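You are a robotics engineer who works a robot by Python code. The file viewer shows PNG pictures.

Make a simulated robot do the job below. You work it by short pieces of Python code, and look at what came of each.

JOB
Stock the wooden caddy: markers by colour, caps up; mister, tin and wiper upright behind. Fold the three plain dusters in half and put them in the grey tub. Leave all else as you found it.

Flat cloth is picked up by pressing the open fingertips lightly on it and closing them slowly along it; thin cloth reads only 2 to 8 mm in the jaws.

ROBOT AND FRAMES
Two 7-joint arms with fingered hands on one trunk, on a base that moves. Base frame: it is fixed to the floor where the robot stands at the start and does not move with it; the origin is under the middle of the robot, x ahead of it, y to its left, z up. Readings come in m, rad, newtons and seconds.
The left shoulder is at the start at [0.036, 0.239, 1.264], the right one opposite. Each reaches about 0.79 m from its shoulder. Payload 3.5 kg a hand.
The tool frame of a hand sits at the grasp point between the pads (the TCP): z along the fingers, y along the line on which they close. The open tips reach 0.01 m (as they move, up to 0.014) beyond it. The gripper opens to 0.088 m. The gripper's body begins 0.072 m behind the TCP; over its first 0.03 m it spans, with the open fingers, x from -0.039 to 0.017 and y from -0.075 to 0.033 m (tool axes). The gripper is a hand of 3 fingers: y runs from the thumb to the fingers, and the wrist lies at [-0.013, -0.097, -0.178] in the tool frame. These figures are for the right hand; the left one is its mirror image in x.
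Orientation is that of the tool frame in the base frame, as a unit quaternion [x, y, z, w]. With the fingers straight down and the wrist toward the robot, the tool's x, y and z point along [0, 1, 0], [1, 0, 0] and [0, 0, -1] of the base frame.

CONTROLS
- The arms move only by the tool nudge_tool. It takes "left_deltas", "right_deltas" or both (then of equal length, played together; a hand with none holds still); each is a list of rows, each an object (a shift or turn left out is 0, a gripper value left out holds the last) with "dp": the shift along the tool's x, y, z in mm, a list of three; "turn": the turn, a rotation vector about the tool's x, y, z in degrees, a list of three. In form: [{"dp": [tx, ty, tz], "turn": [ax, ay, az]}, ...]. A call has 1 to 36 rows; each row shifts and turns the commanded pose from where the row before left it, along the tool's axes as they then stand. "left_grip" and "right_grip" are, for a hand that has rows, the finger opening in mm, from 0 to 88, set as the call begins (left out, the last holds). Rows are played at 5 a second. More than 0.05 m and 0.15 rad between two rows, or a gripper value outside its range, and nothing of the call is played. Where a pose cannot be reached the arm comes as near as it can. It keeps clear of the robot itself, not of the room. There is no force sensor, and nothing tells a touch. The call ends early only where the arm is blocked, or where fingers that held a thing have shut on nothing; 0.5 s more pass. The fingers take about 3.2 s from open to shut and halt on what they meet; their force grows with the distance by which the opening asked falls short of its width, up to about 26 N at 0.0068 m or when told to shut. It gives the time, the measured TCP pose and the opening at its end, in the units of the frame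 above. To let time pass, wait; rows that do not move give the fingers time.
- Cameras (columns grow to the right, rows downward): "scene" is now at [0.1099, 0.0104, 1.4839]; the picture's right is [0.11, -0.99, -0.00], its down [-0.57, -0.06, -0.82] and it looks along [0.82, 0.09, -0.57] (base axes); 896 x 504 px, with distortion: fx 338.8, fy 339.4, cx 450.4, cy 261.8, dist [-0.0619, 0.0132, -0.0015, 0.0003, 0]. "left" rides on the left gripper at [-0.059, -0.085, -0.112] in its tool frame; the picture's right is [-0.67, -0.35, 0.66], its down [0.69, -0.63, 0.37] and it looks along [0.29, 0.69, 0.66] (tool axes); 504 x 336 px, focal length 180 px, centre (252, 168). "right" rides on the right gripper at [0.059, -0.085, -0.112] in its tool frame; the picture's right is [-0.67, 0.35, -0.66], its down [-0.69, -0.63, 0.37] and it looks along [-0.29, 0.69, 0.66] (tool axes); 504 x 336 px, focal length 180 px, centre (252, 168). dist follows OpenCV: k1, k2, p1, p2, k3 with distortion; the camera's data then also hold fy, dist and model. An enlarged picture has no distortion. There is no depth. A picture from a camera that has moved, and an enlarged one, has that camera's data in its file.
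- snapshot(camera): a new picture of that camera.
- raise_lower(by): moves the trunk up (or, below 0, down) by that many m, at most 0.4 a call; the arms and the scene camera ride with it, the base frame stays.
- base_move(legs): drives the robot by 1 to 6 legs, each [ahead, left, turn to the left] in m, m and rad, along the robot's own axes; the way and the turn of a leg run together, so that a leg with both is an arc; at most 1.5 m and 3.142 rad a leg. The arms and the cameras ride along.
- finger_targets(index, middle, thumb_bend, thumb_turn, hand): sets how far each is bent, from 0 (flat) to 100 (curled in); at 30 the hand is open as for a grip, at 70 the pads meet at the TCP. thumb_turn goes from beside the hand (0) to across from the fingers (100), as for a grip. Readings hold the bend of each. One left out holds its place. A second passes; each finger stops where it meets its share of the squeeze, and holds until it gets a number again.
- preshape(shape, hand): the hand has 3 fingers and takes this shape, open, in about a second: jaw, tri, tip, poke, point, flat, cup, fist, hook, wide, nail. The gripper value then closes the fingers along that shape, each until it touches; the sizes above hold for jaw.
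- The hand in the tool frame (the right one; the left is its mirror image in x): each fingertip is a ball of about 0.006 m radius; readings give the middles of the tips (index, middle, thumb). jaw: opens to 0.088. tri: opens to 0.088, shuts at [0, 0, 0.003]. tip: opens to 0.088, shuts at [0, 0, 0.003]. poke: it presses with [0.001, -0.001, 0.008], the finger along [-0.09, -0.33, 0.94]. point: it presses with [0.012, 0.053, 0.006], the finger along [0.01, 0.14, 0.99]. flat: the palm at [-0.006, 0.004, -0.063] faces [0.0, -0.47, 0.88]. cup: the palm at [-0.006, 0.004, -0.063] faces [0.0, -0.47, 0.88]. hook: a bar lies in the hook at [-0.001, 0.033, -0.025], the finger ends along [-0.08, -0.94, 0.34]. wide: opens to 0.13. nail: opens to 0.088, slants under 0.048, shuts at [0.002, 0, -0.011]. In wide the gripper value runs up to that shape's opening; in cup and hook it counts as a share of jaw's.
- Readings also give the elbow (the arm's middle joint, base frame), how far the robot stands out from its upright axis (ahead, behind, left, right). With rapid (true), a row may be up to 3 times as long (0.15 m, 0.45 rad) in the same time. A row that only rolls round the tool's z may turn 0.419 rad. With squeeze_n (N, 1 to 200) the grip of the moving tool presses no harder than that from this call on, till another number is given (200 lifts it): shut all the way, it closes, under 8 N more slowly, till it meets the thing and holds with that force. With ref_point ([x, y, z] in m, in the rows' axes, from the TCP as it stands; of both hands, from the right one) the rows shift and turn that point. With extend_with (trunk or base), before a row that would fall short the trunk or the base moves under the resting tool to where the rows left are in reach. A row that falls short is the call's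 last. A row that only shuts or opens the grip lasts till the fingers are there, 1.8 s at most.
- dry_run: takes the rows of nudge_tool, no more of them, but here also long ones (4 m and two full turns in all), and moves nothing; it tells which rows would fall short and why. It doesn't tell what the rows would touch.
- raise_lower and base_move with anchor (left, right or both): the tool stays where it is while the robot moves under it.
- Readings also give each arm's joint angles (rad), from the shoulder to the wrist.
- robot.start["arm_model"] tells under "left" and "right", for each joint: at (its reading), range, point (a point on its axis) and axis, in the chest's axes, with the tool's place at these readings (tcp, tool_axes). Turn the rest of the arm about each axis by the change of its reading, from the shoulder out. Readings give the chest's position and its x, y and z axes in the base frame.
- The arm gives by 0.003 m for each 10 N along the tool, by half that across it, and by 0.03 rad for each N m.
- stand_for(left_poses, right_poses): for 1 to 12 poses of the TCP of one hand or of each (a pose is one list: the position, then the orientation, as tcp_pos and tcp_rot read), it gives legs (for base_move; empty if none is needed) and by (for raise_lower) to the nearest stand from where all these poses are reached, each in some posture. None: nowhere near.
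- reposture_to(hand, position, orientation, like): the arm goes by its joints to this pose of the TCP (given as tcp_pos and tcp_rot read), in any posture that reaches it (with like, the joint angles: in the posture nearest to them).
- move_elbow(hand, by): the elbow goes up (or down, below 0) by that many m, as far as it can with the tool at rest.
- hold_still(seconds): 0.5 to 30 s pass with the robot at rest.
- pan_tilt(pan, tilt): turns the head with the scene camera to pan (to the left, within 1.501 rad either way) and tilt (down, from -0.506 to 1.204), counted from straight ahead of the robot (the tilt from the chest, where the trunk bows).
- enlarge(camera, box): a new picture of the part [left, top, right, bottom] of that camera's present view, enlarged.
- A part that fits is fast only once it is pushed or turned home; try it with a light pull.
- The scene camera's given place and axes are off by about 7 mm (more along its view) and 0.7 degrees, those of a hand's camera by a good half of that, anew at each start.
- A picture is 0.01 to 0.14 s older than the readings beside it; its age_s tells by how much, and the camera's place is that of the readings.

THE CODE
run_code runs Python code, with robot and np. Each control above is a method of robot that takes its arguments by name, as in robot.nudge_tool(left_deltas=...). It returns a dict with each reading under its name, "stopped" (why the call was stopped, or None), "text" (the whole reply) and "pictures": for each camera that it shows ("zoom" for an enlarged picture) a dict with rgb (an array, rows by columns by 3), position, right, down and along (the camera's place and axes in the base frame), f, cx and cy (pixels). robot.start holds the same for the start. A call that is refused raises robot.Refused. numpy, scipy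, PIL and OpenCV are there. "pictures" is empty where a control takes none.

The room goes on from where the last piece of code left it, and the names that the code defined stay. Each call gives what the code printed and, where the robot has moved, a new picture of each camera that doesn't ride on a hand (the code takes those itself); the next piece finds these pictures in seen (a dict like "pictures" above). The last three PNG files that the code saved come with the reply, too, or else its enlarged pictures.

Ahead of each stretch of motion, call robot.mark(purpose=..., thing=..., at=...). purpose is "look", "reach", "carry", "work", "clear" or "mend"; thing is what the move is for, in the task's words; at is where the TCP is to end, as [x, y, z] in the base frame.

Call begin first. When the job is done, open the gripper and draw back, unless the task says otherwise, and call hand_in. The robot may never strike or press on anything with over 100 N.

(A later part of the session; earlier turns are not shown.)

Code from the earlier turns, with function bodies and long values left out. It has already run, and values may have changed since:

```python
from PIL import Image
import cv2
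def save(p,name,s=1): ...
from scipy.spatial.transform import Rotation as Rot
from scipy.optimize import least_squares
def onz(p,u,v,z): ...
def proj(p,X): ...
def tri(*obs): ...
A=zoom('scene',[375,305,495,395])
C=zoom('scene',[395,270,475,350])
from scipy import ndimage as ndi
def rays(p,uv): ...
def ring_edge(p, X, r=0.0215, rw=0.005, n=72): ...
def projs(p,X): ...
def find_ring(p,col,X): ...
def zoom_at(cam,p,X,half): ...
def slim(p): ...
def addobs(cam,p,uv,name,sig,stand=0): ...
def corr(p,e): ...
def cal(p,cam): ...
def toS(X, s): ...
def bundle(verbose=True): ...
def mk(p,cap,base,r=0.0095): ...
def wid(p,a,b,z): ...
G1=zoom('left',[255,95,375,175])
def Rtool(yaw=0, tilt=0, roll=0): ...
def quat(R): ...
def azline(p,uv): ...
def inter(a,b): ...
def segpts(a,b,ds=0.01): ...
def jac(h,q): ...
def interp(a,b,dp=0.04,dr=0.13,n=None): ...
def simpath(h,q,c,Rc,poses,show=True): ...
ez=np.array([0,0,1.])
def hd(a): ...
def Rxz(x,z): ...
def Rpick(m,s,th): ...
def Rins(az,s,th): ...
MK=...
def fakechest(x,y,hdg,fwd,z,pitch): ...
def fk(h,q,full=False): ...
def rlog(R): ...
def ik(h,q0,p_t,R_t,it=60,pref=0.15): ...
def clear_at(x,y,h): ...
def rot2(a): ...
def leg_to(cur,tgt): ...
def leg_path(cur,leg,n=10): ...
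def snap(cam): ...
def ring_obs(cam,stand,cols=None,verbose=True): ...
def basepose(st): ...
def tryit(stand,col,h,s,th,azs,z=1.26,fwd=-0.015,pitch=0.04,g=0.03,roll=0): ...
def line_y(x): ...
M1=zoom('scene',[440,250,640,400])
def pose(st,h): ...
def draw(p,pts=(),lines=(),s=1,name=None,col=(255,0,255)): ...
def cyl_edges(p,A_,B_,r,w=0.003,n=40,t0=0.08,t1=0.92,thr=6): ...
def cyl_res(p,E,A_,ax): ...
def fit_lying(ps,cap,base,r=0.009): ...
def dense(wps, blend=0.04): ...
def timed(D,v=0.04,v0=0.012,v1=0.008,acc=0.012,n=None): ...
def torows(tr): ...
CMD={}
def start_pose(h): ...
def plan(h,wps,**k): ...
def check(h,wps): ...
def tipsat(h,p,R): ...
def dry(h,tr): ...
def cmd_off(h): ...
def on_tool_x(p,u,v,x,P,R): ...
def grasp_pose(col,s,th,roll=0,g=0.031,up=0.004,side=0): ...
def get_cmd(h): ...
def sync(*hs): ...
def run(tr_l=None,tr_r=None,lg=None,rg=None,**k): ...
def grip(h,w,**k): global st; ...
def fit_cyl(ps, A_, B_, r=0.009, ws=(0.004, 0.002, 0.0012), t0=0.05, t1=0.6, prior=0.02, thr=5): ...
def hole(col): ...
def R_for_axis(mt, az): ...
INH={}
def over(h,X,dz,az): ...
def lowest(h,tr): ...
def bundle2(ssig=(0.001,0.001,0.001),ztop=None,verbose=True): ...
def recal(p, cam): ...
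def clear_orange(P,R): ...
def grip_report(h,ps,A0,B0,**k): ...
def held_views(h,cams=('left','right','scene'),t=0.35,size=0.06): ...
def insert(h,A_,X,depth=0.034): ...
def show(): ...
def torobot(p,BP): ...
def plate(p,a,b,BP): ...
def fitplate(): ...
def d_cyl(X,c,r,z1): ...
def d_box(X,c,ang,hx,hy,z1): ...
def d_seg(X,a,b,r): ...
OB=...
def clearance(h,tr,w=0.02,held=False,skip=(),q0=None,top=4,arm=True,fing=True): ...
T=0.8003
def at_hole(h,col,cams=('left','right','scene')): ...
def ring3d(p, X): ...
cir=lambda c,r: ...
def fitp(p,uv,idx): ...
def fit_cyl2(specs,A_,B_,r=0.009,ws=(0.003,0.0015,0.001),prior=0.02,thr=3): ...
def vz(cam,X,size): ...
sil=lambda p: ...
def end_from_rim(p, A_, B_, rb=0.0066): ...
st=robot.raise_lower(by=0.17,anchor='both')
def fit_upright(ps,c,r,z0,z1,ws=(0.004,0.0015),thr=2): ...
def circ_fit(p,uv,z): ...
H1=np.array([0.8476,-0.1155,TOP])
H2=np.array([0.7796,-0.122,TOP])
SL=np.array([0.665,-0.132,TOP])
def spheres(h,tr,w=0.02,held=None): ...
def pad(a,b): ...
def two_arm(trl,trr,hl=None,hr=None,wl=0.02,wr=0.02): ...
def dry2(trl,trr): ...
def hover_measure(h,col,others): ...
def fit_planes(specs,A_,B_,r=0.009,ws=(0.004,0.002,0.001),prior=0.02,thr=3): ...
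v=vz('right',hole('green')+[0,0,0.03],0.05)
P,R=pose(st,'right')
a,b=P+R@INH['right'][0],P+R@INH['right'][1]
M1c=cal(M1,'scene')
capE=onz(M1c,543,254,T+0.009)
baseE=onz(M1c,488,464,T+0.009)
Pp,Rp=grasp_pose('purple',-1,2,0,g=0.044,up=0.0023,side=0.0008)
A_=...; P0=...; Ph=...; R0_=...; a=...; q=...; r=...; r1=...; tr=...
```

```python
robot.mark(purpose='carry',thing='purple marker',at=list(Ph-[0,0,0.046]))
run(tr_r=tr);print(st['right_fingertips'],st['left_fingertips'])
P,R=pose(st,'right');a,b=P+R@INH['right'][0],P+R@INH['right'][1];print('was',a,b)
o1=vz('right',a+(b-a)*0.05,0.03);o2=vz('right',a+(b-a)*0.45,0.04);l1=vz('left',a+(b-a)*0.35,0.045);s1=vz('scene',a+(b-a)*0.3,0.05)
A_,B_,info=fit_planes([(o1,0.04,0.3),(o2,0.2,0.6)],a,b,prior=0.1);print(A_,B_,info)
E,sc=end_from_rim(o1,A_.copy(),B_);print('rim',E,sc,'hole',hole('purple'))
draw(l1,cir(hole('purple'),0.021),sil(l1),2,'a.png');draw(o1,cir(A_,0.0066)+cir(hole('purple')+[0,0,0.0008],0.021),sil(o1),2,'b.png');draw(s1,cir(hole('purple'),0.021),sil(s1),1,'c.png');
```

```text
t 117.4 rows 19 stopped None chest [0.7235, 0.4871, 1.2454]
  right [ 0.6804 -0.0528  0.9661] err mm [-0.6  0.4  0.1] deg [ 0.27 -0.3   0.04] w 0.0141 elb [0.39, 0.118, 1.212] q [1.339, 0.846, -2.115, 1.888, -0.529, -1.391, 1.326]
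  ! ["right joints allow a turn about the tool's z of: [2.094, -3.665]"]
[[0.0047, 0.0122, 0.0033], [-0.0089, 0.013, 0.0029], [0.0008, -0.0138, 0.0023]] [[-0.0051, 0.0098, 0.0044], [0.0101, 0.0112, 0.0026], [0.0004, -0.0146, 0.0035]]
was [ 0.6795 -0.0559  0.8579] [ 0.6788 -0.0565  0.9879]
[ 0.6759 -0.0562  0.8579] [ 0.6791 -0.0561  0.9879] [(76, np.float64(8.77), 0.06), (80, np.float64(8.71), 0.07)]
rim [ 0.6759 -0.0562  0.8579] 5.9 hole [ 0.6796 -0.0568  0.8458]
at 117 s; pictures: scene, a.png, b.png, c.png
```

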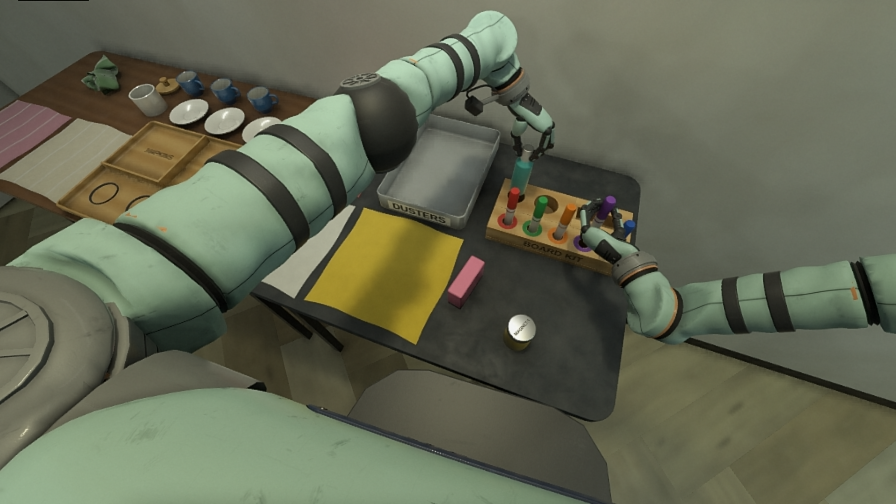

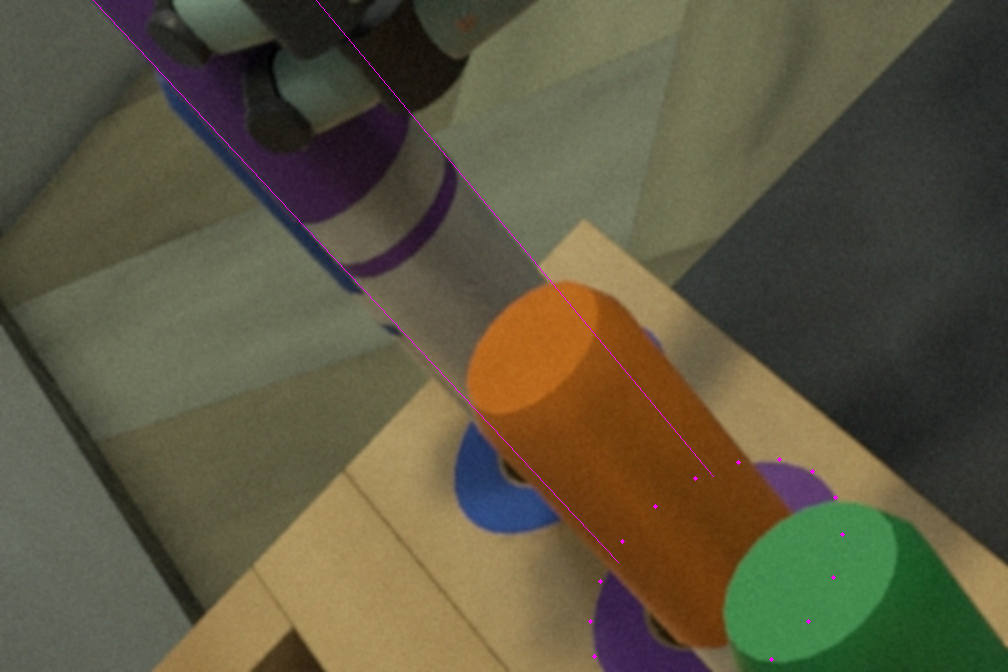

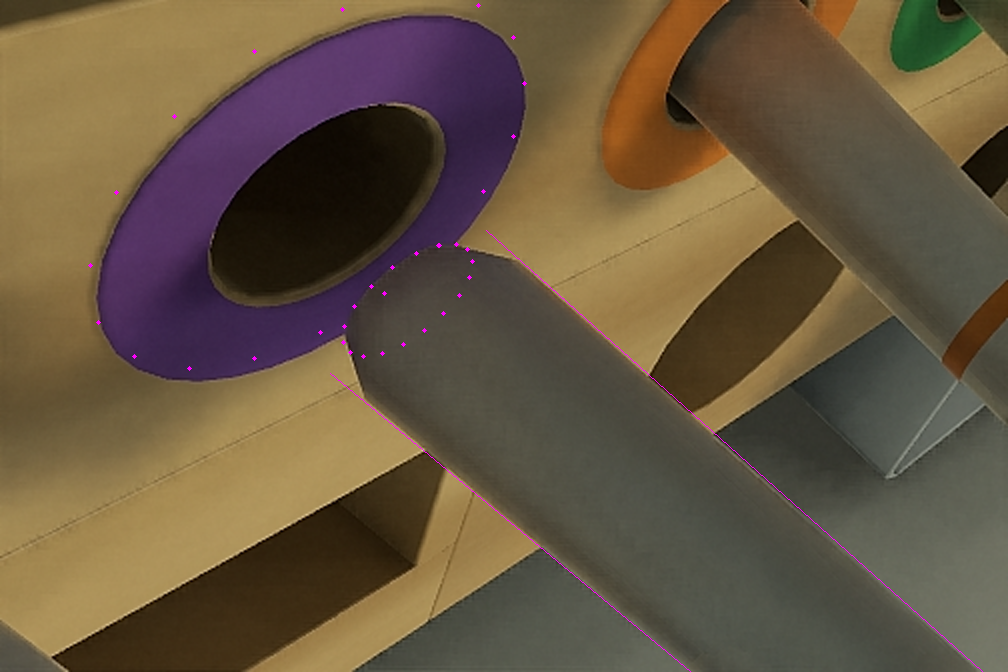

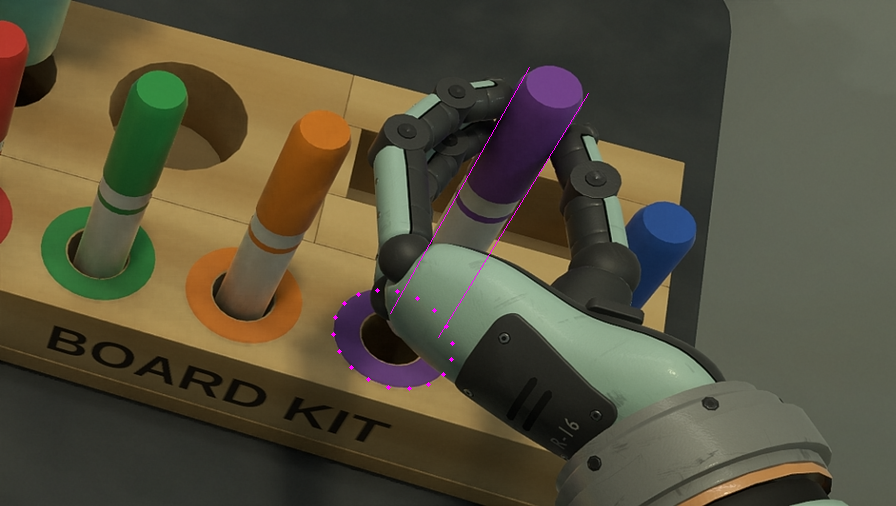

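```python
tr=insert('right',A_+[0.0003,-0.0004,0],hole('purple'),0.034)
run(tr_r=tr);print(st['right_fingertips'])
v=vz('right',hole('purple')+[0,0,0.03],0.05)
# the mister, meanwhile
P,R=pose(st,'left');a,b=P+R@INH['left'][0],P+R@INH['left'][1];print('mister was',a,b)
l1=vz('left',a+[0,0,0.035],0.065);s1=vz('scene',a+[0,0,0.035],0.06)
Am,Bm,info=fit_planes([(l1,0.08,0.68),(s1,0.1,0.68)],a,b,r=0.0175);print(Am,Bm,info,H1)
silr=lambda p,A_,B_,r:[(A_+s*n_,B_+s*n_) for n_ in[r*np.cross(B_-A_,A_-p['position'])/np.linalg.norm(np.cross(B_-A_,A_-p['position']))] for s in(-1,1)]
save(v,'c.png');draw(l1,cir(H1,0.0194),silr(l1,Am,Bm,0.0175),2,'a.png');draw(s1,cir(H1,0.0194),silr(s1,Am,Bm,0.0175),1,'b.png');
```

```text
t 118.8 rows 5 stopped None chest [0.7236, 0.4876, 1.2453]
  right [ 0.6842 -0.0527  0.9207] err mm [-0.2  0.7  0.8] deg [ 0.21 -0.25  0.1 ] w 0.0141 elb [0.405, 0.12, 1.176] q [1.243, 0.754, -2.117, 1.735, -0.576, -1.41, 1.384]
  ! ["right joints allow a turn about the tool's z of: [1.745, -3.665]"]
[[0.0047, 0.0122, 0.0033], [-0.0089, 0.013, 0.0029], [-0.0012, -0.0138, 0.0034]]
mister was [ 0.8475 -0.1169  0.8615] [ 0.8475 -0.1166  0.9807]
[ 0.8494 -0.1189  0.8615] [ 0.8467 -0.118   0.9807] [(79, np.float64(17.67), 0.14), (80, np.float64(17.54), 0.07)] [ 0.8476 -0.1155  0.8458]
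at 119 s; pictures: scene, c.png, a.png, b.png
```

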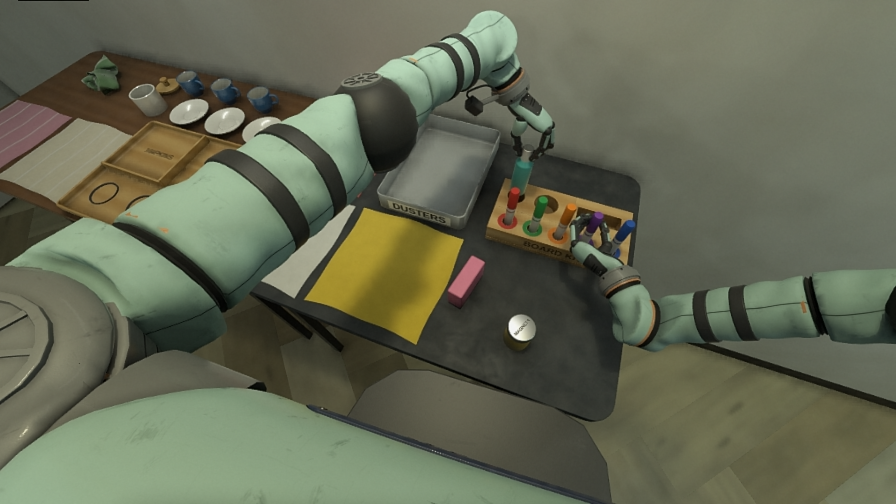

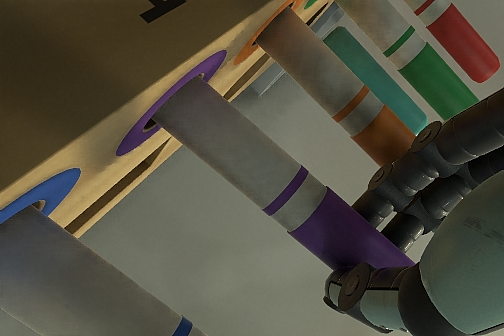

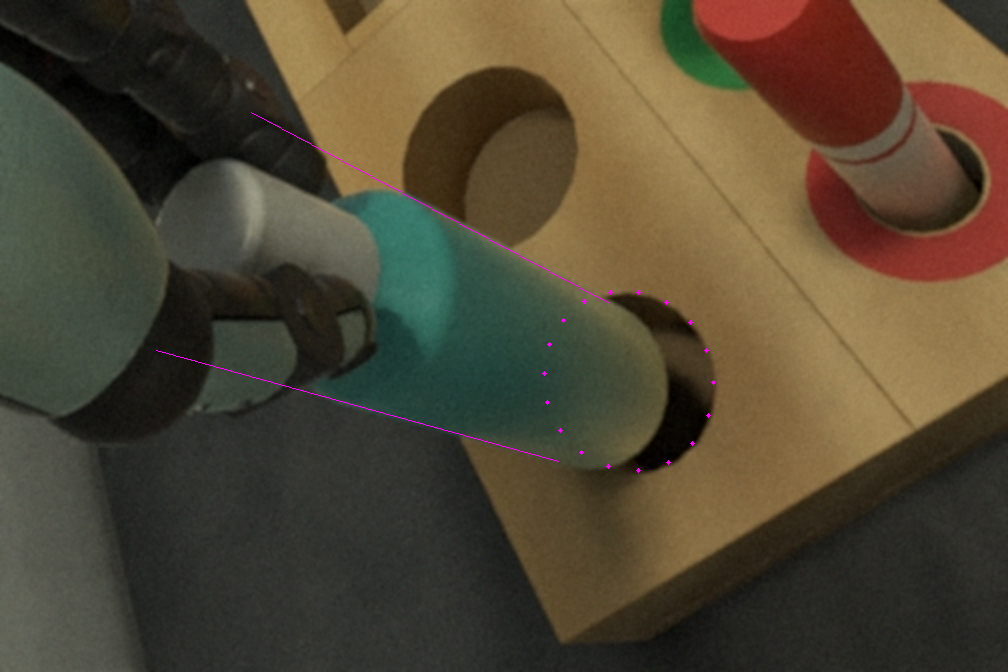

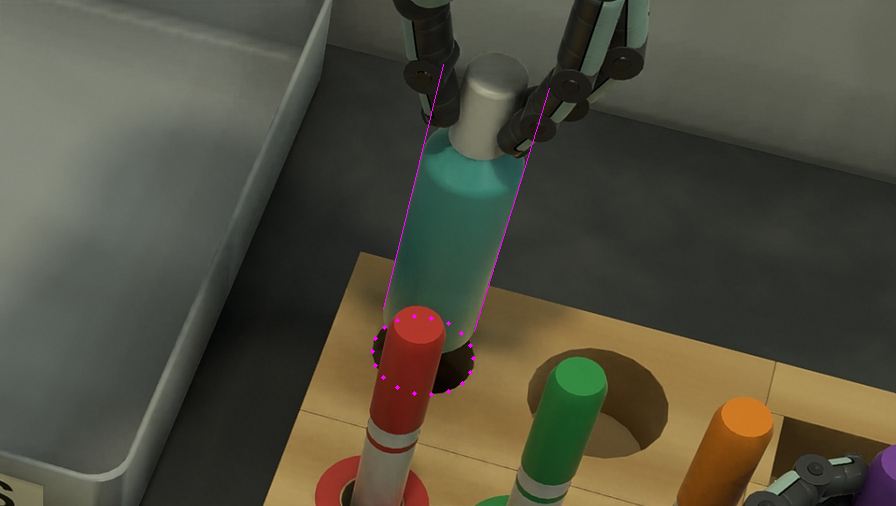

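```python
Ac,Cc,M1c=cal(A,'scene'),cal(C,'scene'),cal(M1,'scene')
st_=vz('scene',np.array([0.73,0.172,0.84]),0.06);sw=vz('scene',np.array([0.865,0.12,0.83]),0.065)
X,r=tri((Ac,321,61),(M1c,378,268));print('tin top',X,r*1000)
print('tin body',fit_upright([st_,Ac,Cc],X,0.024,0.808,0.85),'lid',fit_upright([st_,Ac,Cc],X,0.025,0.861,0.868))
save(st_,'a.png');save(sw,'b.png');save(C,'c.png')
```

```text
tin top [0.7355 0.1714 0.8626] [0.5111 0.5111]
tin body (array([0.7354, 0.1714]), np.float64(0.024492116533602053), [52, 60, 60], np.float64(0.00014857201606308448)) lid (array([0.7354, 0.1713]), np.float64(0.02420884862466693), [56, 60, 60], np.float64(0.00018703558137363012))
at 119 s; pictures: a.png, b.png, c.png
```

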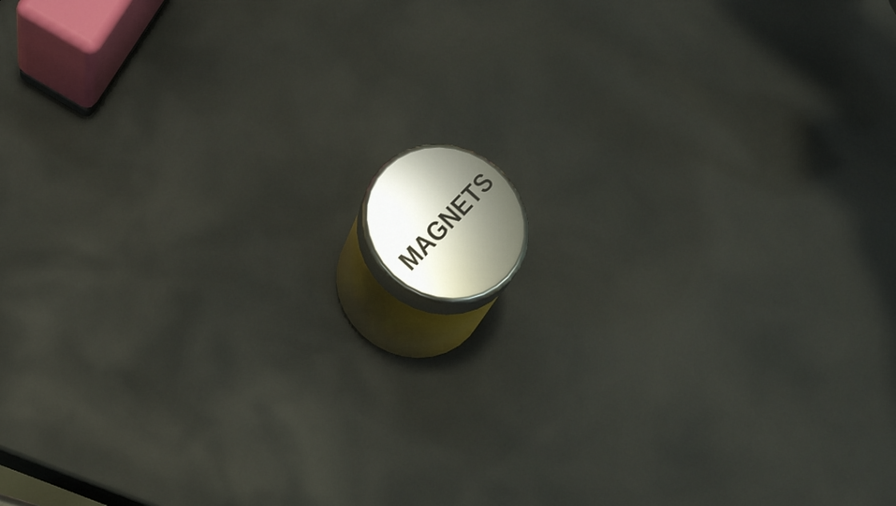

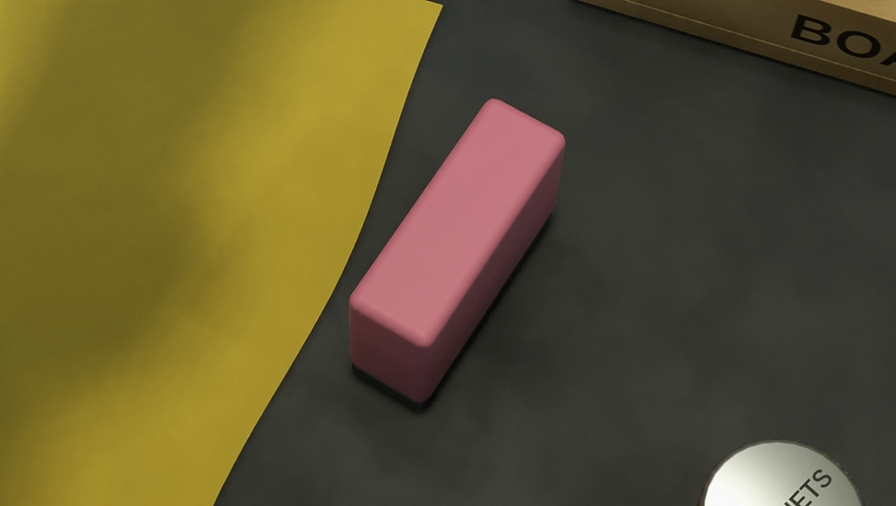

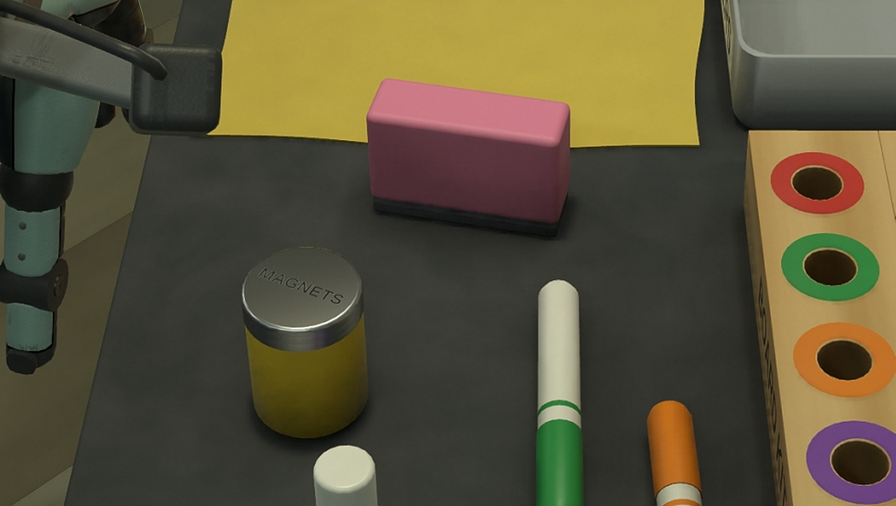

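```python
def pinkmask(p,X):
    im=cv2.GaussianBlur(np.asarray(p['rgb']).astype(np.uint8),(0,0),0.8).astype(float);r,g,b=im[...,0],im[...,1],im[...,2]
    m=(r>1.28*g)&(b>0.93*g)&(r>38);lab,n=ndi.label(ndi.binary_opening(m,iterations=2));u,v=np.round(proj(p,X)).astype(int);return lab==lab[v,u] if lab[v,u] else None
DIRS=np.stack([np.cos(np.radians(np.arange(0,360,6))),np.sin(np.radians(np.arange(0,360,6)))],1)
SG=np.array([[i,j,k] for i in(-1,1) for j in(-1,1) for k in(-1,1)],float)
def box_support(p,c,R,half,rr):
    X=c+(SG*(half-rr))@R.T;uv=projs(p,X);out=[]
    for d in DIRS:
        pass
    D3=DIRS[:,:1]*p['right']+DIRS[:,1:]*p['down'];S=np.zeros((8,len(DIRS)))
    for i in range(8):
        w=(X[i]-p['position']);w/=np.linalg.norm(w);n=D3-np.outer(D3@w/(p['along']@w),p['along']);n/=np.linalg.norm(n,axis=1)[:,None]
        S[i]=(projs(p,X[i]+rr*n)*DIRS).sum(1)
    return S.max(0)
def mask_support(m):
    v,u=np.nonzero(m&~ndi.binary_erosion(m));return (np.stack([u,v],1)@DIRS.T).max(0)+0.5
ps=[sw,Cc,M1c,cal(G1,'left')];Xw=np.array([0.868,0.118,0.835]);sup=[mask_support(pinkmask(p,Xw)) for p in ps]
def resw(x): 
    R=Rot.from_euler('z',x[3]).as_matrix();return np.concatenate([(box_support(p,x[:3],R,x[4:7],x[7])-s)/p['f']*np.linalg.norm(Xw-p['position']) for p,s in zip(ps,sup)])
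f=least_squares(resw,[0.868,0.118,0.83,1.45,0.045,0.014,0.023,0.003],loss='cauchy',f_scale=0.0005,x_scale=[1e-3]*3+[1e-2]+[1e-3]*4);WP=f.x;print(WP,np.degrees(WP[3]),np.median(np.abs(f.fun)),'top',WP[2]+WP[6])
TIN=np.array([0.7354,0.1714,0.8626])
OB['tin']=lambda X:d_cyl(X,TIN,0.0245,0.863);OB['wiper']=lambda X:d_box(X,WP[:3],WP[3],WP[4],WP[5],WP[2]+WP[6])
OB['m_purple']=lambda X:d_cyl(X,hole('purple'),0.012,0.939);OB['mister']=lambda X:np.minimum(d_cyl(X,H1,0.0185,0.901),d_cyl(X,H1,0.012,0.93))
for yaw in(-25,-35,-45,-55,-65):
    print(yaw,end=' ');clearance('right',[(np.array([*H2[:2],0.8595]),Rtool(yaw))],0.058,top=4)
for roll in(0,-5): clearance('right',[(np.array([*SL[:2],0.857]),Rtool(-84.8,0,roll))],0.036,top=5)
```

```text
[0.864  0.1181 0.8325 1.4532 0.0456 0.0157 0.0253 0.0039] 83.26322272572538 0.00020045199875748143 top 0.8577914452896603
-25 right rows 0 ikerr 0.000 marg 0.08 [('caddy', 5, 'itip', 0), ('mister', 9, 'iDIP', 0), ('m_orange', 26, 'flange', 0), ('m_purple', 36, 'neck', 0)]
-35 right rows 0 ikerr 0.016 marg 0.02 [('caddy', 5, 'itip', 0), ('mister', 14, 'iPIP', 0), ('m_orange', 21, 'flange', 0), ('m_purple', 33, 'neck', 0)]
-45 right rows 0 ikerr 0.062 marg 0.02 [('caddy', 5, 'itip', 0), ('m_orange', 16, 'flange', 0), ('mister', 20, 'iPIP', 0), ('m_purple', 32, 'neck', 0)]
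-55 right rows 0 ikerr 0.000 marg 0.62 [('caddy', 5, 'itip', 0), ('m_orange', 13, 'flange', 0), ('mister', 26, 'iP1', 0), ('m_green', 27, 'flange', 0)]
-65 right rows 0 ikerr 0.000 marg 0.81 [('caddy', 5, 'itip', 0), ('m_orange', 11, 'flange', 0), ('m_green', 21, 'flange', 0), ('mister', 31, 'iP1', 0)]
right rows 0 ikerr 0.000 marg 1.05 [('caddy', 2, 'itip', 0), ('m_blue', 8, 'flange', 0), ('m_purple', 12, 'flange', 0), ('m_orange', 24, 'cam', 0), ('table', 48, 'itip', 0)]
right rows 0 ikerr 0.000 marg 1.03 [('caddy', 0, 'itip', 0), ('m_blue', 16, 'flange', 0), ('m_purple', 20, 'flange', 0), ('m_orange', 30, 'cam', 0), ('table', 46, 'itip', 0)]
at 119 s; pictures: none, as the robot has not moved
```

```python
robot.mark(purpose='clear',thing='purple marker',at=list(CMD['right'][0]))
grip('right',28)
del OB['mister']
P,R=pose(st,'left');INH['left']=(R.T@(Am-P),R.T@(Bm-P))
def upright_pose(h,X,yaw):
    a,b=INH[h];R=Rtool(yaw);ax=R@(b-a);ax/=np.linalg.norm(ax);R=Rot.from_rotvec(np.cross(ax,ez)).as_matrix()@R;return X-R@a,R
Pw,Rw=upright_pose('left',H1+[0,0,0.008],-140)
Rt=Rtool(-12);Pt=TIN-[0,0,0.0135]-Rt@np.array([-0.001,-0.0003,0])
P0,R0_=CMD['right']
trr=plan('right',[(P0-R0_[:,2]*0.045+[0,0,0.035],R0_,0.03),(Pt+[0,-0.005,0.09],Rt,0.04),(Pt+[0,0,0.035],Rt)])
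trl=plan('left',[(Pw,Rw)],v=0.025)
clearance('right',trr[2:]+[(Pt,Rt)],0.05,top=5);clearance('left',trl+[(Pw-[0,0,0.043],Rw)],top=3);two_arm(trl,trr,0.018)
if dry2(trl,trr):
    robot.mark(purpose='reach',thing='tin',at=list(Pt))
    run(tr_l=trl,tr_r=trr,rg=66)
    P,R=pose(st,'left');a,b=P+R@INH['left'][0],P+R@INH['left'][1];print('mister was',a,b)
    l1=vz('left',a+[0,0,0.035],0.065);s1=vz('scene',a+[0,0,0.035],0.06)
    Am,Bm,info=fit_planes([(l1,0.08,0.68),(s1,0.1,0.68)],a,b,r=0.0175,prior=0.1);print(Am,Bm,info,H1)
    draw(l1,cir(H1,0.0194),silr(l1,Am,Bm,0.0175),2,'a.png');draw(s1,cir(H1,0.0194),silr(s1,Am,Bm,0.0175),1,'b.png')
```

```text
grip right t 119.9 stopped None w 0.0272 tips [[0.005, 0.0194, 0.0022], [-0.0102, 0.0204, 0.0031], [-0.0003, -0.0206, 0.0032]] off [-0.2  0.8  0.1]
right rows 17 ikerr 0.000 marg 0.17 [('tin', 1, 'ttip', 17), ('m_orange', 16, 'itip', 0), ('m_purple', 23, 'ttip', 0), ('m_blue', 24, 'ttip', 0), ('table', 40, 'itip', 17)]
left rows 10 ikerr 0.000 marg 0.20 [('m_red', 38, 'tIP', 10), ('caddy', 64, 'ttip', 10), ('m_green', 64, 'itip', 0)]
arm-arm mm 124 row 0 of 18
t 123.9 rows 18 stopped None chest [0.724, 0.4875, 1.2454]
  left [ 0.8456 -0.1138  0.9622] err mm [ 0.4  0.1 -0.1] deg [ 0.15 -0.01 -0.06] w 0.0093 elb [1.0661, 0.189, 1.2] q [1.351, 0.527, -1.333, 1.023, 1.962, -0.867, -0.175]
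  right [0.7355 0.1732 0.8851] err mm [-0.4  0.9  1. ] deg [ 0.22 -0.27  0.3 ] w 0.0659 elb [0.411, 0.108, 1.225] q [1.393, 0.799, -1.939, 2.197, 0.524, -0.684, 1.304]
  ! ["left joints allow a turn about the tool's z of: [0.524, -2.094]", "right joints allow a turn about the tool's z of: [1.571, -2.443]"]
mister was [ 0.848  -0.1151  0.8537] [ 0.848  -0.1154  0.973 ]
[ 0.8476 -0.119   0.8537] [ 0.8484 -0.1144  0.973 ] [(80, np.float64(17.45), 0.2), (80, np.float64(17.55), 0.08)] [ 0.8476 -0.1155  0.8458]
at 124 s; pictures: scene, a.png, b.png
```

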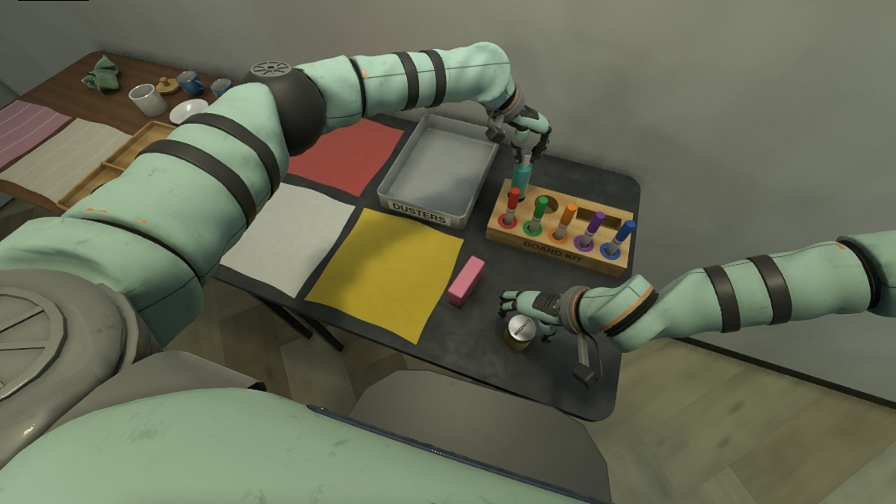

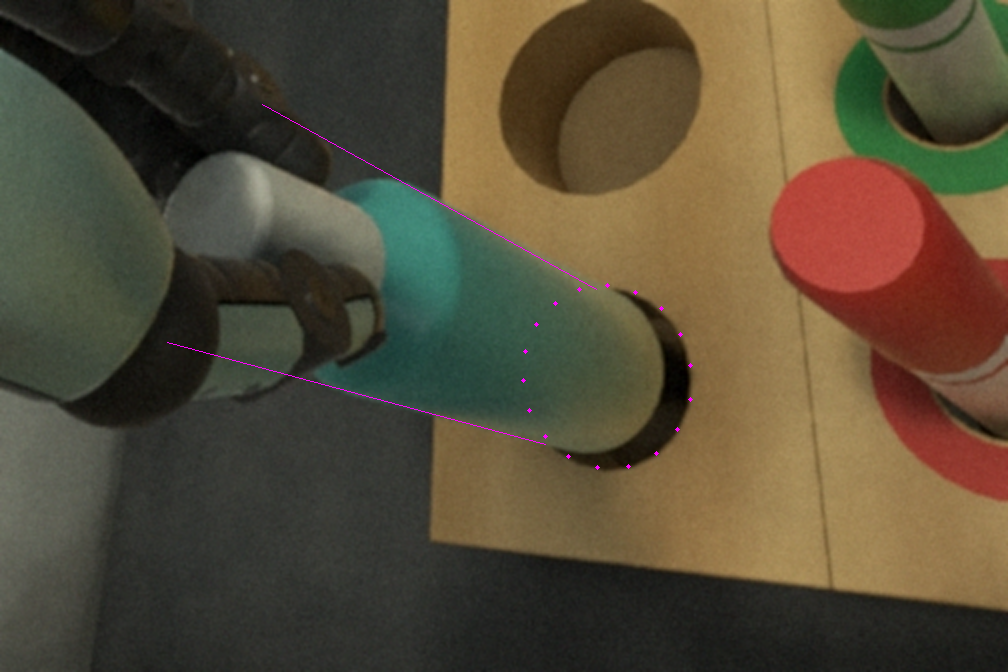

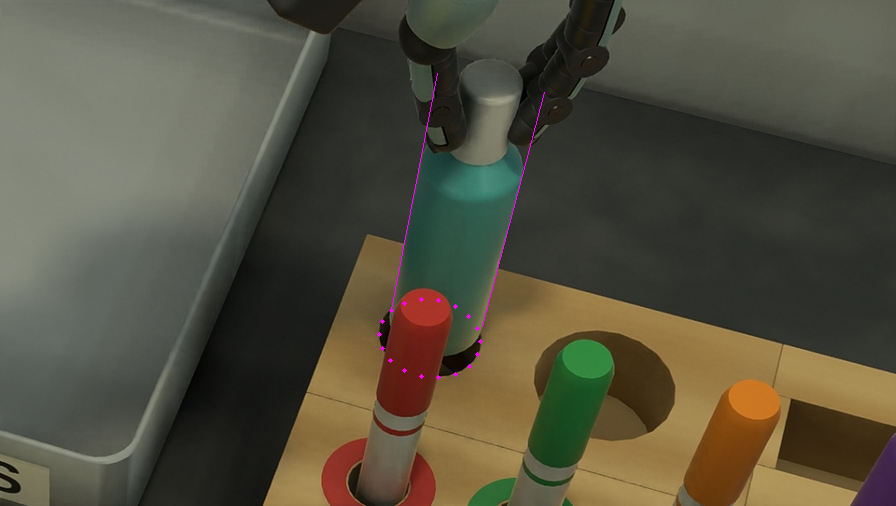

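```python
l2=vz('left',a,0.035);im=draw(l2,cir(a+[0,0,0.0016],0.0172)+cir(H1,0.0194),[],2)
for X in cir(Am+[0,0,0.0016],0.0172): cv2.circle(im,tuple(int(v) for v in(proj(l2,X)+0.5)*2),2,(255,255,0),-1)
Image.fromarray(im).save('a.png')
Rs=cal(snap('right'),'right');print(proj(Rs,a));save(Rs,'b.png',2)
```

```text
[358.5586 223.2675]
at 124 s; pictures: a.png, b.png
```

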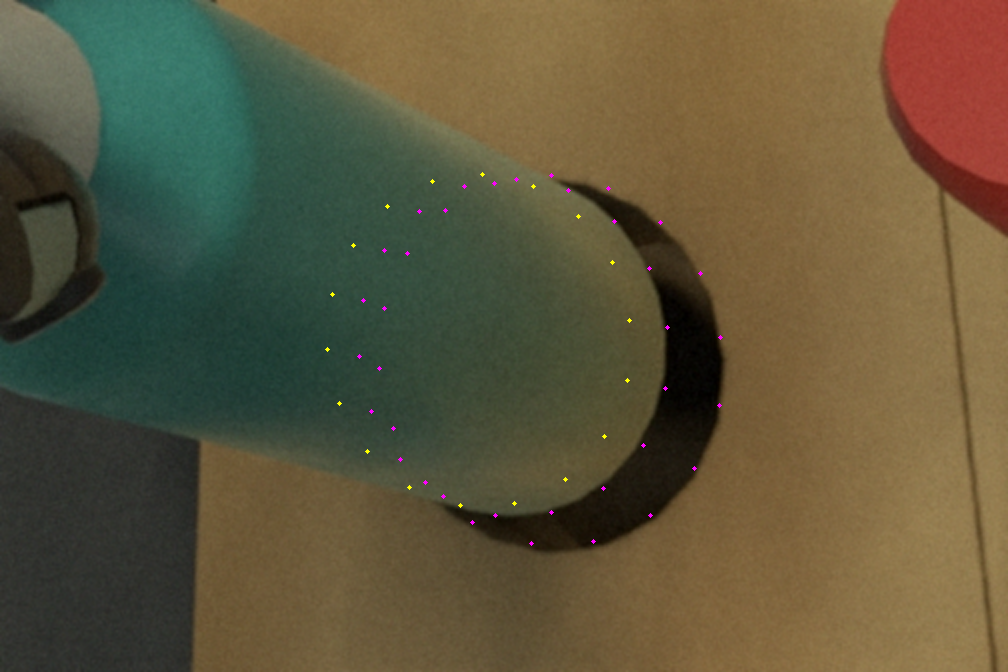

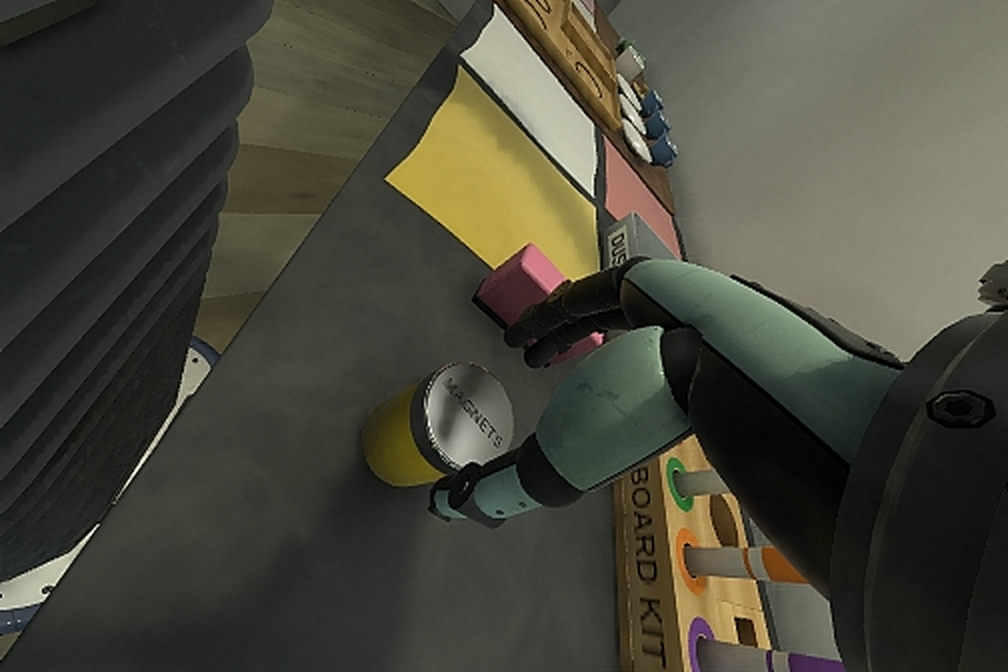

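```python
r1=vz('right',TIN-[0,0,0.03],0.05);print(fit_upright([r1,Ac,Cc],TIN,0.0245,0.808,0.848),fit_upright([r1],TIN,0.0245,0.808,0.848))
trl=insert('left',a,H1,0.0345)
trr=plan('right',[(Pt-[0,0.0006,0.0006],Rt)],n=len(trl)-1,v1=0.005)
if dry2(trl,trr):
    robot.mark(purpose='carry',thing='mister',at=list(trl[-1][0]))
    run(tr_l=trl,tr_r=trr);print(st['left_fingertips'])
    s1=vz('scene',H1+[0,0,0.03],0.06);l1=vz('left',H1+[0,0,0.03],0.06)
```

```text
Traceback (most recent call last):
  File "code90", line 1, in <module>
    r1=vz('right',TIN-[0,0,0.03],0.05);print(fit_upright([r1,Ac,Cc],TIN,0.0245,0.808,0.848),fit_upright([r1],TIN,0.0245,0.808,0.848))
                                                                                            ~~~~~~~~~~~^^^^^^^^^^^^^^^^^^^^^^^^^^^^^
  File "code73", line 6, in fit_upright
    f=least_squares(lambda x:np.concatenate([cyl_res(p,E,np.r_[x[:2],z0],ez)-x[2] for p,E in zip(ps,Es) if E]),np.r_[c,r],loss='cauchy',f_scale=0.0003,x_scale=1e-3);c=f.x[:2];r=f.x[2]
  File "code73", line 6, in <lambda>
    f=least_squares(lambda x:np.concatenate([cyl_res(p,E,np.r_[x[:2],z0],ez)-x[2] for p,E in zip(ps,Es) if E]),np.r_[c,r],loss='cauchy',f_scale=0.0003,x_scale=1e-3);c=f.x[:2];r=f.x[2]
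                             ~~~~~~~~~~~~~~^^^^^^^^^^^^^^^^^^^^^^^^^^^^^^^^^^^^^^^^^^^^^^^^^^^^^^^^^^^^^^^^^^^
ValueError: need at least one array to concatenate
at 124 s; pictures: 517_zoom.png
```

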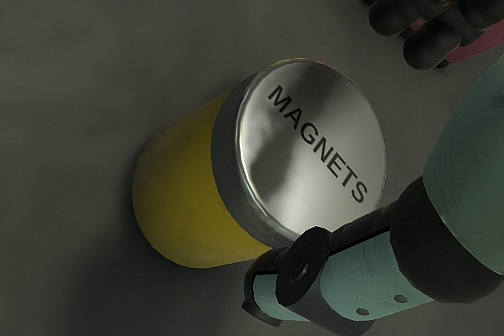

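```python
print(fit_upright([r1,Ac,Cc],TIN,0.0245,0.808,0.848))
trl=insert('left',a,H1,0.0345)
trr=plan('right',[(Pt-[0,0.0006,0.0006],Rt)],n=len(trl)-1,v1=0.005)
draw(r1,cir(TIN,0.0235)+cir(TIN*[1,1,0]+[0,0,T+0.002],0.0243),[],2,'a.png')
if dry2(trl,trr):
    robot.mark(purpose='carry',thing='mister',at=list(trl[-1][0]))
    run(tr_l=trl,tr_r=trr);print(st['left_fingertips'])
    save(vz('scene',H1+[0,0,0.03],0.06),'b.png');save(vz('left',H1+[0,0,0.03],0.06),'c.png',2)
```

```text
(array([0.7355, 0.1714]), np.float64(0.0244905401407611), [57, 59, 60], np.float64(0.00012368255901941579))
t 125.5 rows 5 stopped None chest [0.7239, 0.4881, 1.2452]
  left [ 0.8454 -0.1143  0.9206] err mm [0.5 0.  0.8] deg [ 0.1  -0.11 -0.06] w 0.0093 elb [1.052, 0.19, 1.177] q [1.299, 0.461, -1.353, 0.918, 1.977, -0.808, -0.286]
  right [0.7357 0.173  0.8499] err mm [-0.2  1.3  1.4] deg [ 0.22 -0.27  0.3 ] w 0.0659 elb [0.414, 0.112, 1.196] q [1.307, 0.754, -1.95, 2.105, 0.433, -0.654, 1.306]
  ! ["left joints allow a turn about the tool's z of: [0.349, -0.175]", "right joints allow a turn about the tool's z of: [2.094, -2.443]"]
[[-0.0051, 0.0098, 0.0044], [0.0096, 0.0129, 0.0034], [0.0005, -0.0158, 0.003]]
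at 125 s; pictures: scene, a.png, b.png, c.png
```

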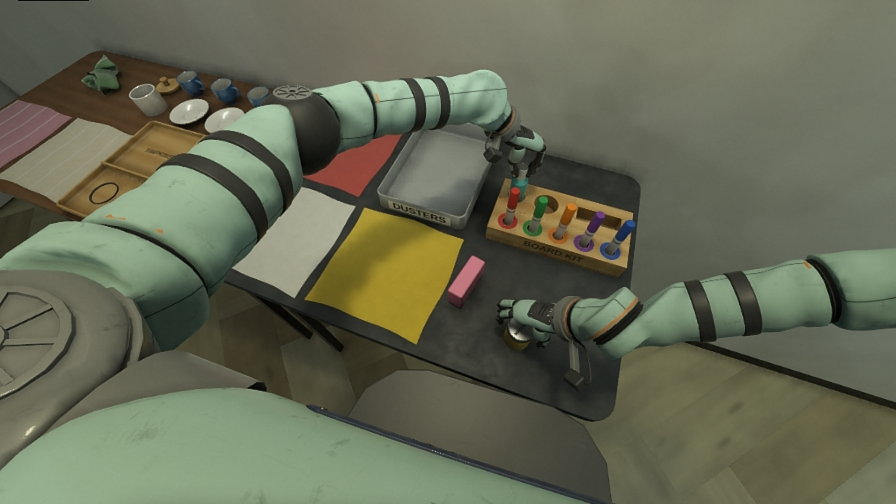

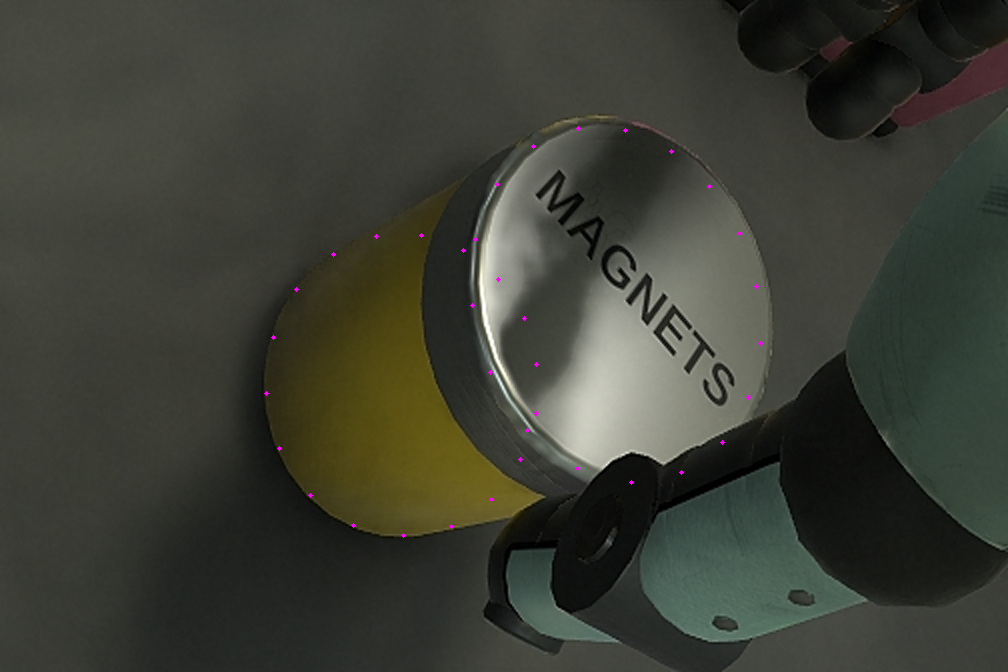

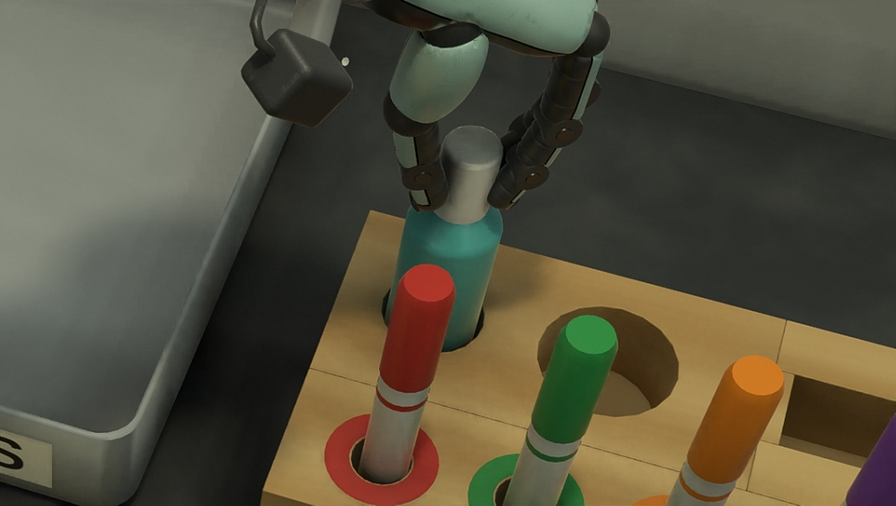

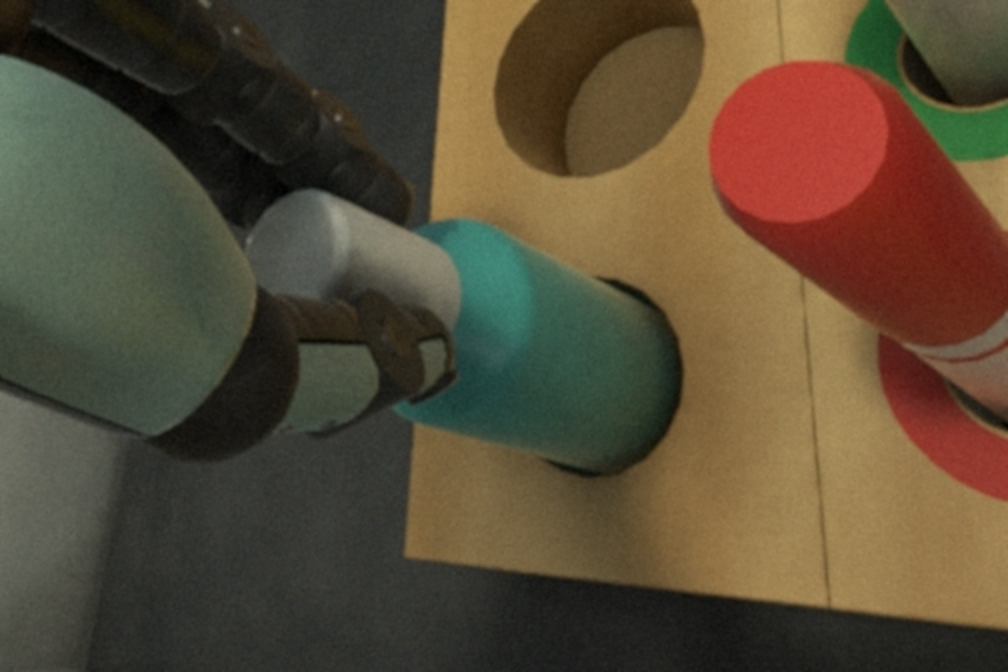

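```python
def grip2(lw,rw,**k):
    global st
    st=robot.nudge_tool(left_deltas=[{'dp':[0,0,0]}],right_deltas=[{'dp':[0,0,0]}],left_grip=lw,right_grip=rw,**k)
    print('grip t',st['time'],st['stopped'])
    for h in('left','right'): print(' ',h,'w',st[h+'_width'],'tips',st[h+'_fingertips'],'off',((pose(st,h)[0]-CMD[h][0])*1000).round(1))
robot.mark(purpose='clear',thing='mister',at=list(CMD['left'][0]))
grip2(34,0,squeeze_n=14)
r1=vz('right',TIN-[0,0,0.03],0.05);s1=vz('scene',TIN-[0,0,0.03],0.05)
draw(r1,cir(TIN,0.0235)+cir(TIN*[1,1,0]+[0,0,T+0.002],0.0243),[],2,'a.png')
P,R=pose(st,'right');INH['right']=(R.T@(TIN*[1,1,0]+[0,0,T]-P),R.T@(TIN-P));print(INH['right'])
del OB['tin'];OB['mister']=lambda X:np.minimum(d_cyl(X,H1,0.0185,0.901),d_cyl(X,H1,0.012,0.93))
Ph,Rh=upright_pose('right',H2+[0,0,0.009],-46);P0,R0_=CMD['right']
trr=plan('right',[(P0+[0.005,-0.04,0.175],R0_,0.08),(Ph+[0,0,0.125],Rh,0.04),(Ph,Rh)],v0=0.006,v1=0.006,acc=0.009)
P0,R0_=CMD['left'];trl=plan('left',[(P0+[0,0,0.07],R0_,0.04),(np.array([1.02,-0.02,1.0]),Rtool(-125))])
clearance('right',trr[1:]+[(Ph-[0,0,0.044],Rh)],0.05,top=5);clearance('left',trl[1:],0.034);two_arm(trl,trr,None,0.025)
lw=lowest('right',trr);print([(k,round(1000*(f(lw+[0,0,0.0245])-0.0245).min())) for k,f in OB.items() if k[0]=='m']);print(lw[::2]);print(dry2(trl,trr))
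```

```text
grip t 127.4 None
  left w 0.0352 tips [[-0.0052, 0.0221, 0.0029], [0.0096, 0.0229, 0.0031], [0.0007, -0.0235, 0.0019]] off [ 0.8 -0.2  0.1]
  right w 0.041 tips [[0.0046, 0.0256, 0.0028], [-0.0102, 0.0267, 0.0027], [0.0, -0.0294, 0.0031]] off [-0.2  0.2  1. ]
(array([-0.0008, -0.0004,  0.0492]), array([-0.0005, -0.0001, -0.0131]))
right rows 18 ikerr 0.063 marg 0.02 [('caddy', 5, 'ttip', 18), ('m_orange', 16, 'flange', 18), ('mister', 20, 'iPIP', 18), ('m_green', 32, 'thenar', 18), ('m_purple', 32, 'neck', 18)]
left rows 9 ikerr 0.000 marg 0.86 [('mister', 5, 'ttip', 0), ('m_red', 38, 'tIP', 0), ('m_green', 68, 'iDIP', 0), ('caddy', 78, 'ttip', 0)]
arm-arm mm 184 row 8 of 18
[('m_orange', 44), ('m_red', 64), ('m_blue', 121), ('m_green', 39), ('m_purple', 75), ('mister', 25)]
[[ 0.7354  0.171   0.7993]
 [ 0.7361  0.1651  0.8251]
 [ 0.7378  0.1514  0.8851]
 [ 0.7427  0.1168  0.9543]
 [ 0.7539  0.0436  0.9762]
 [ 0.766  -0.0343  0.9779]
 [ 0.7777 -0.1096  0.9717]
 [ 0.7796 -0.122   0.9141]
 [ 0.7796 -0.122   0.8739]
 [ 0.7796 -0.122   0.8548]]
True
at 127 s; pictures: scene, a.png
```

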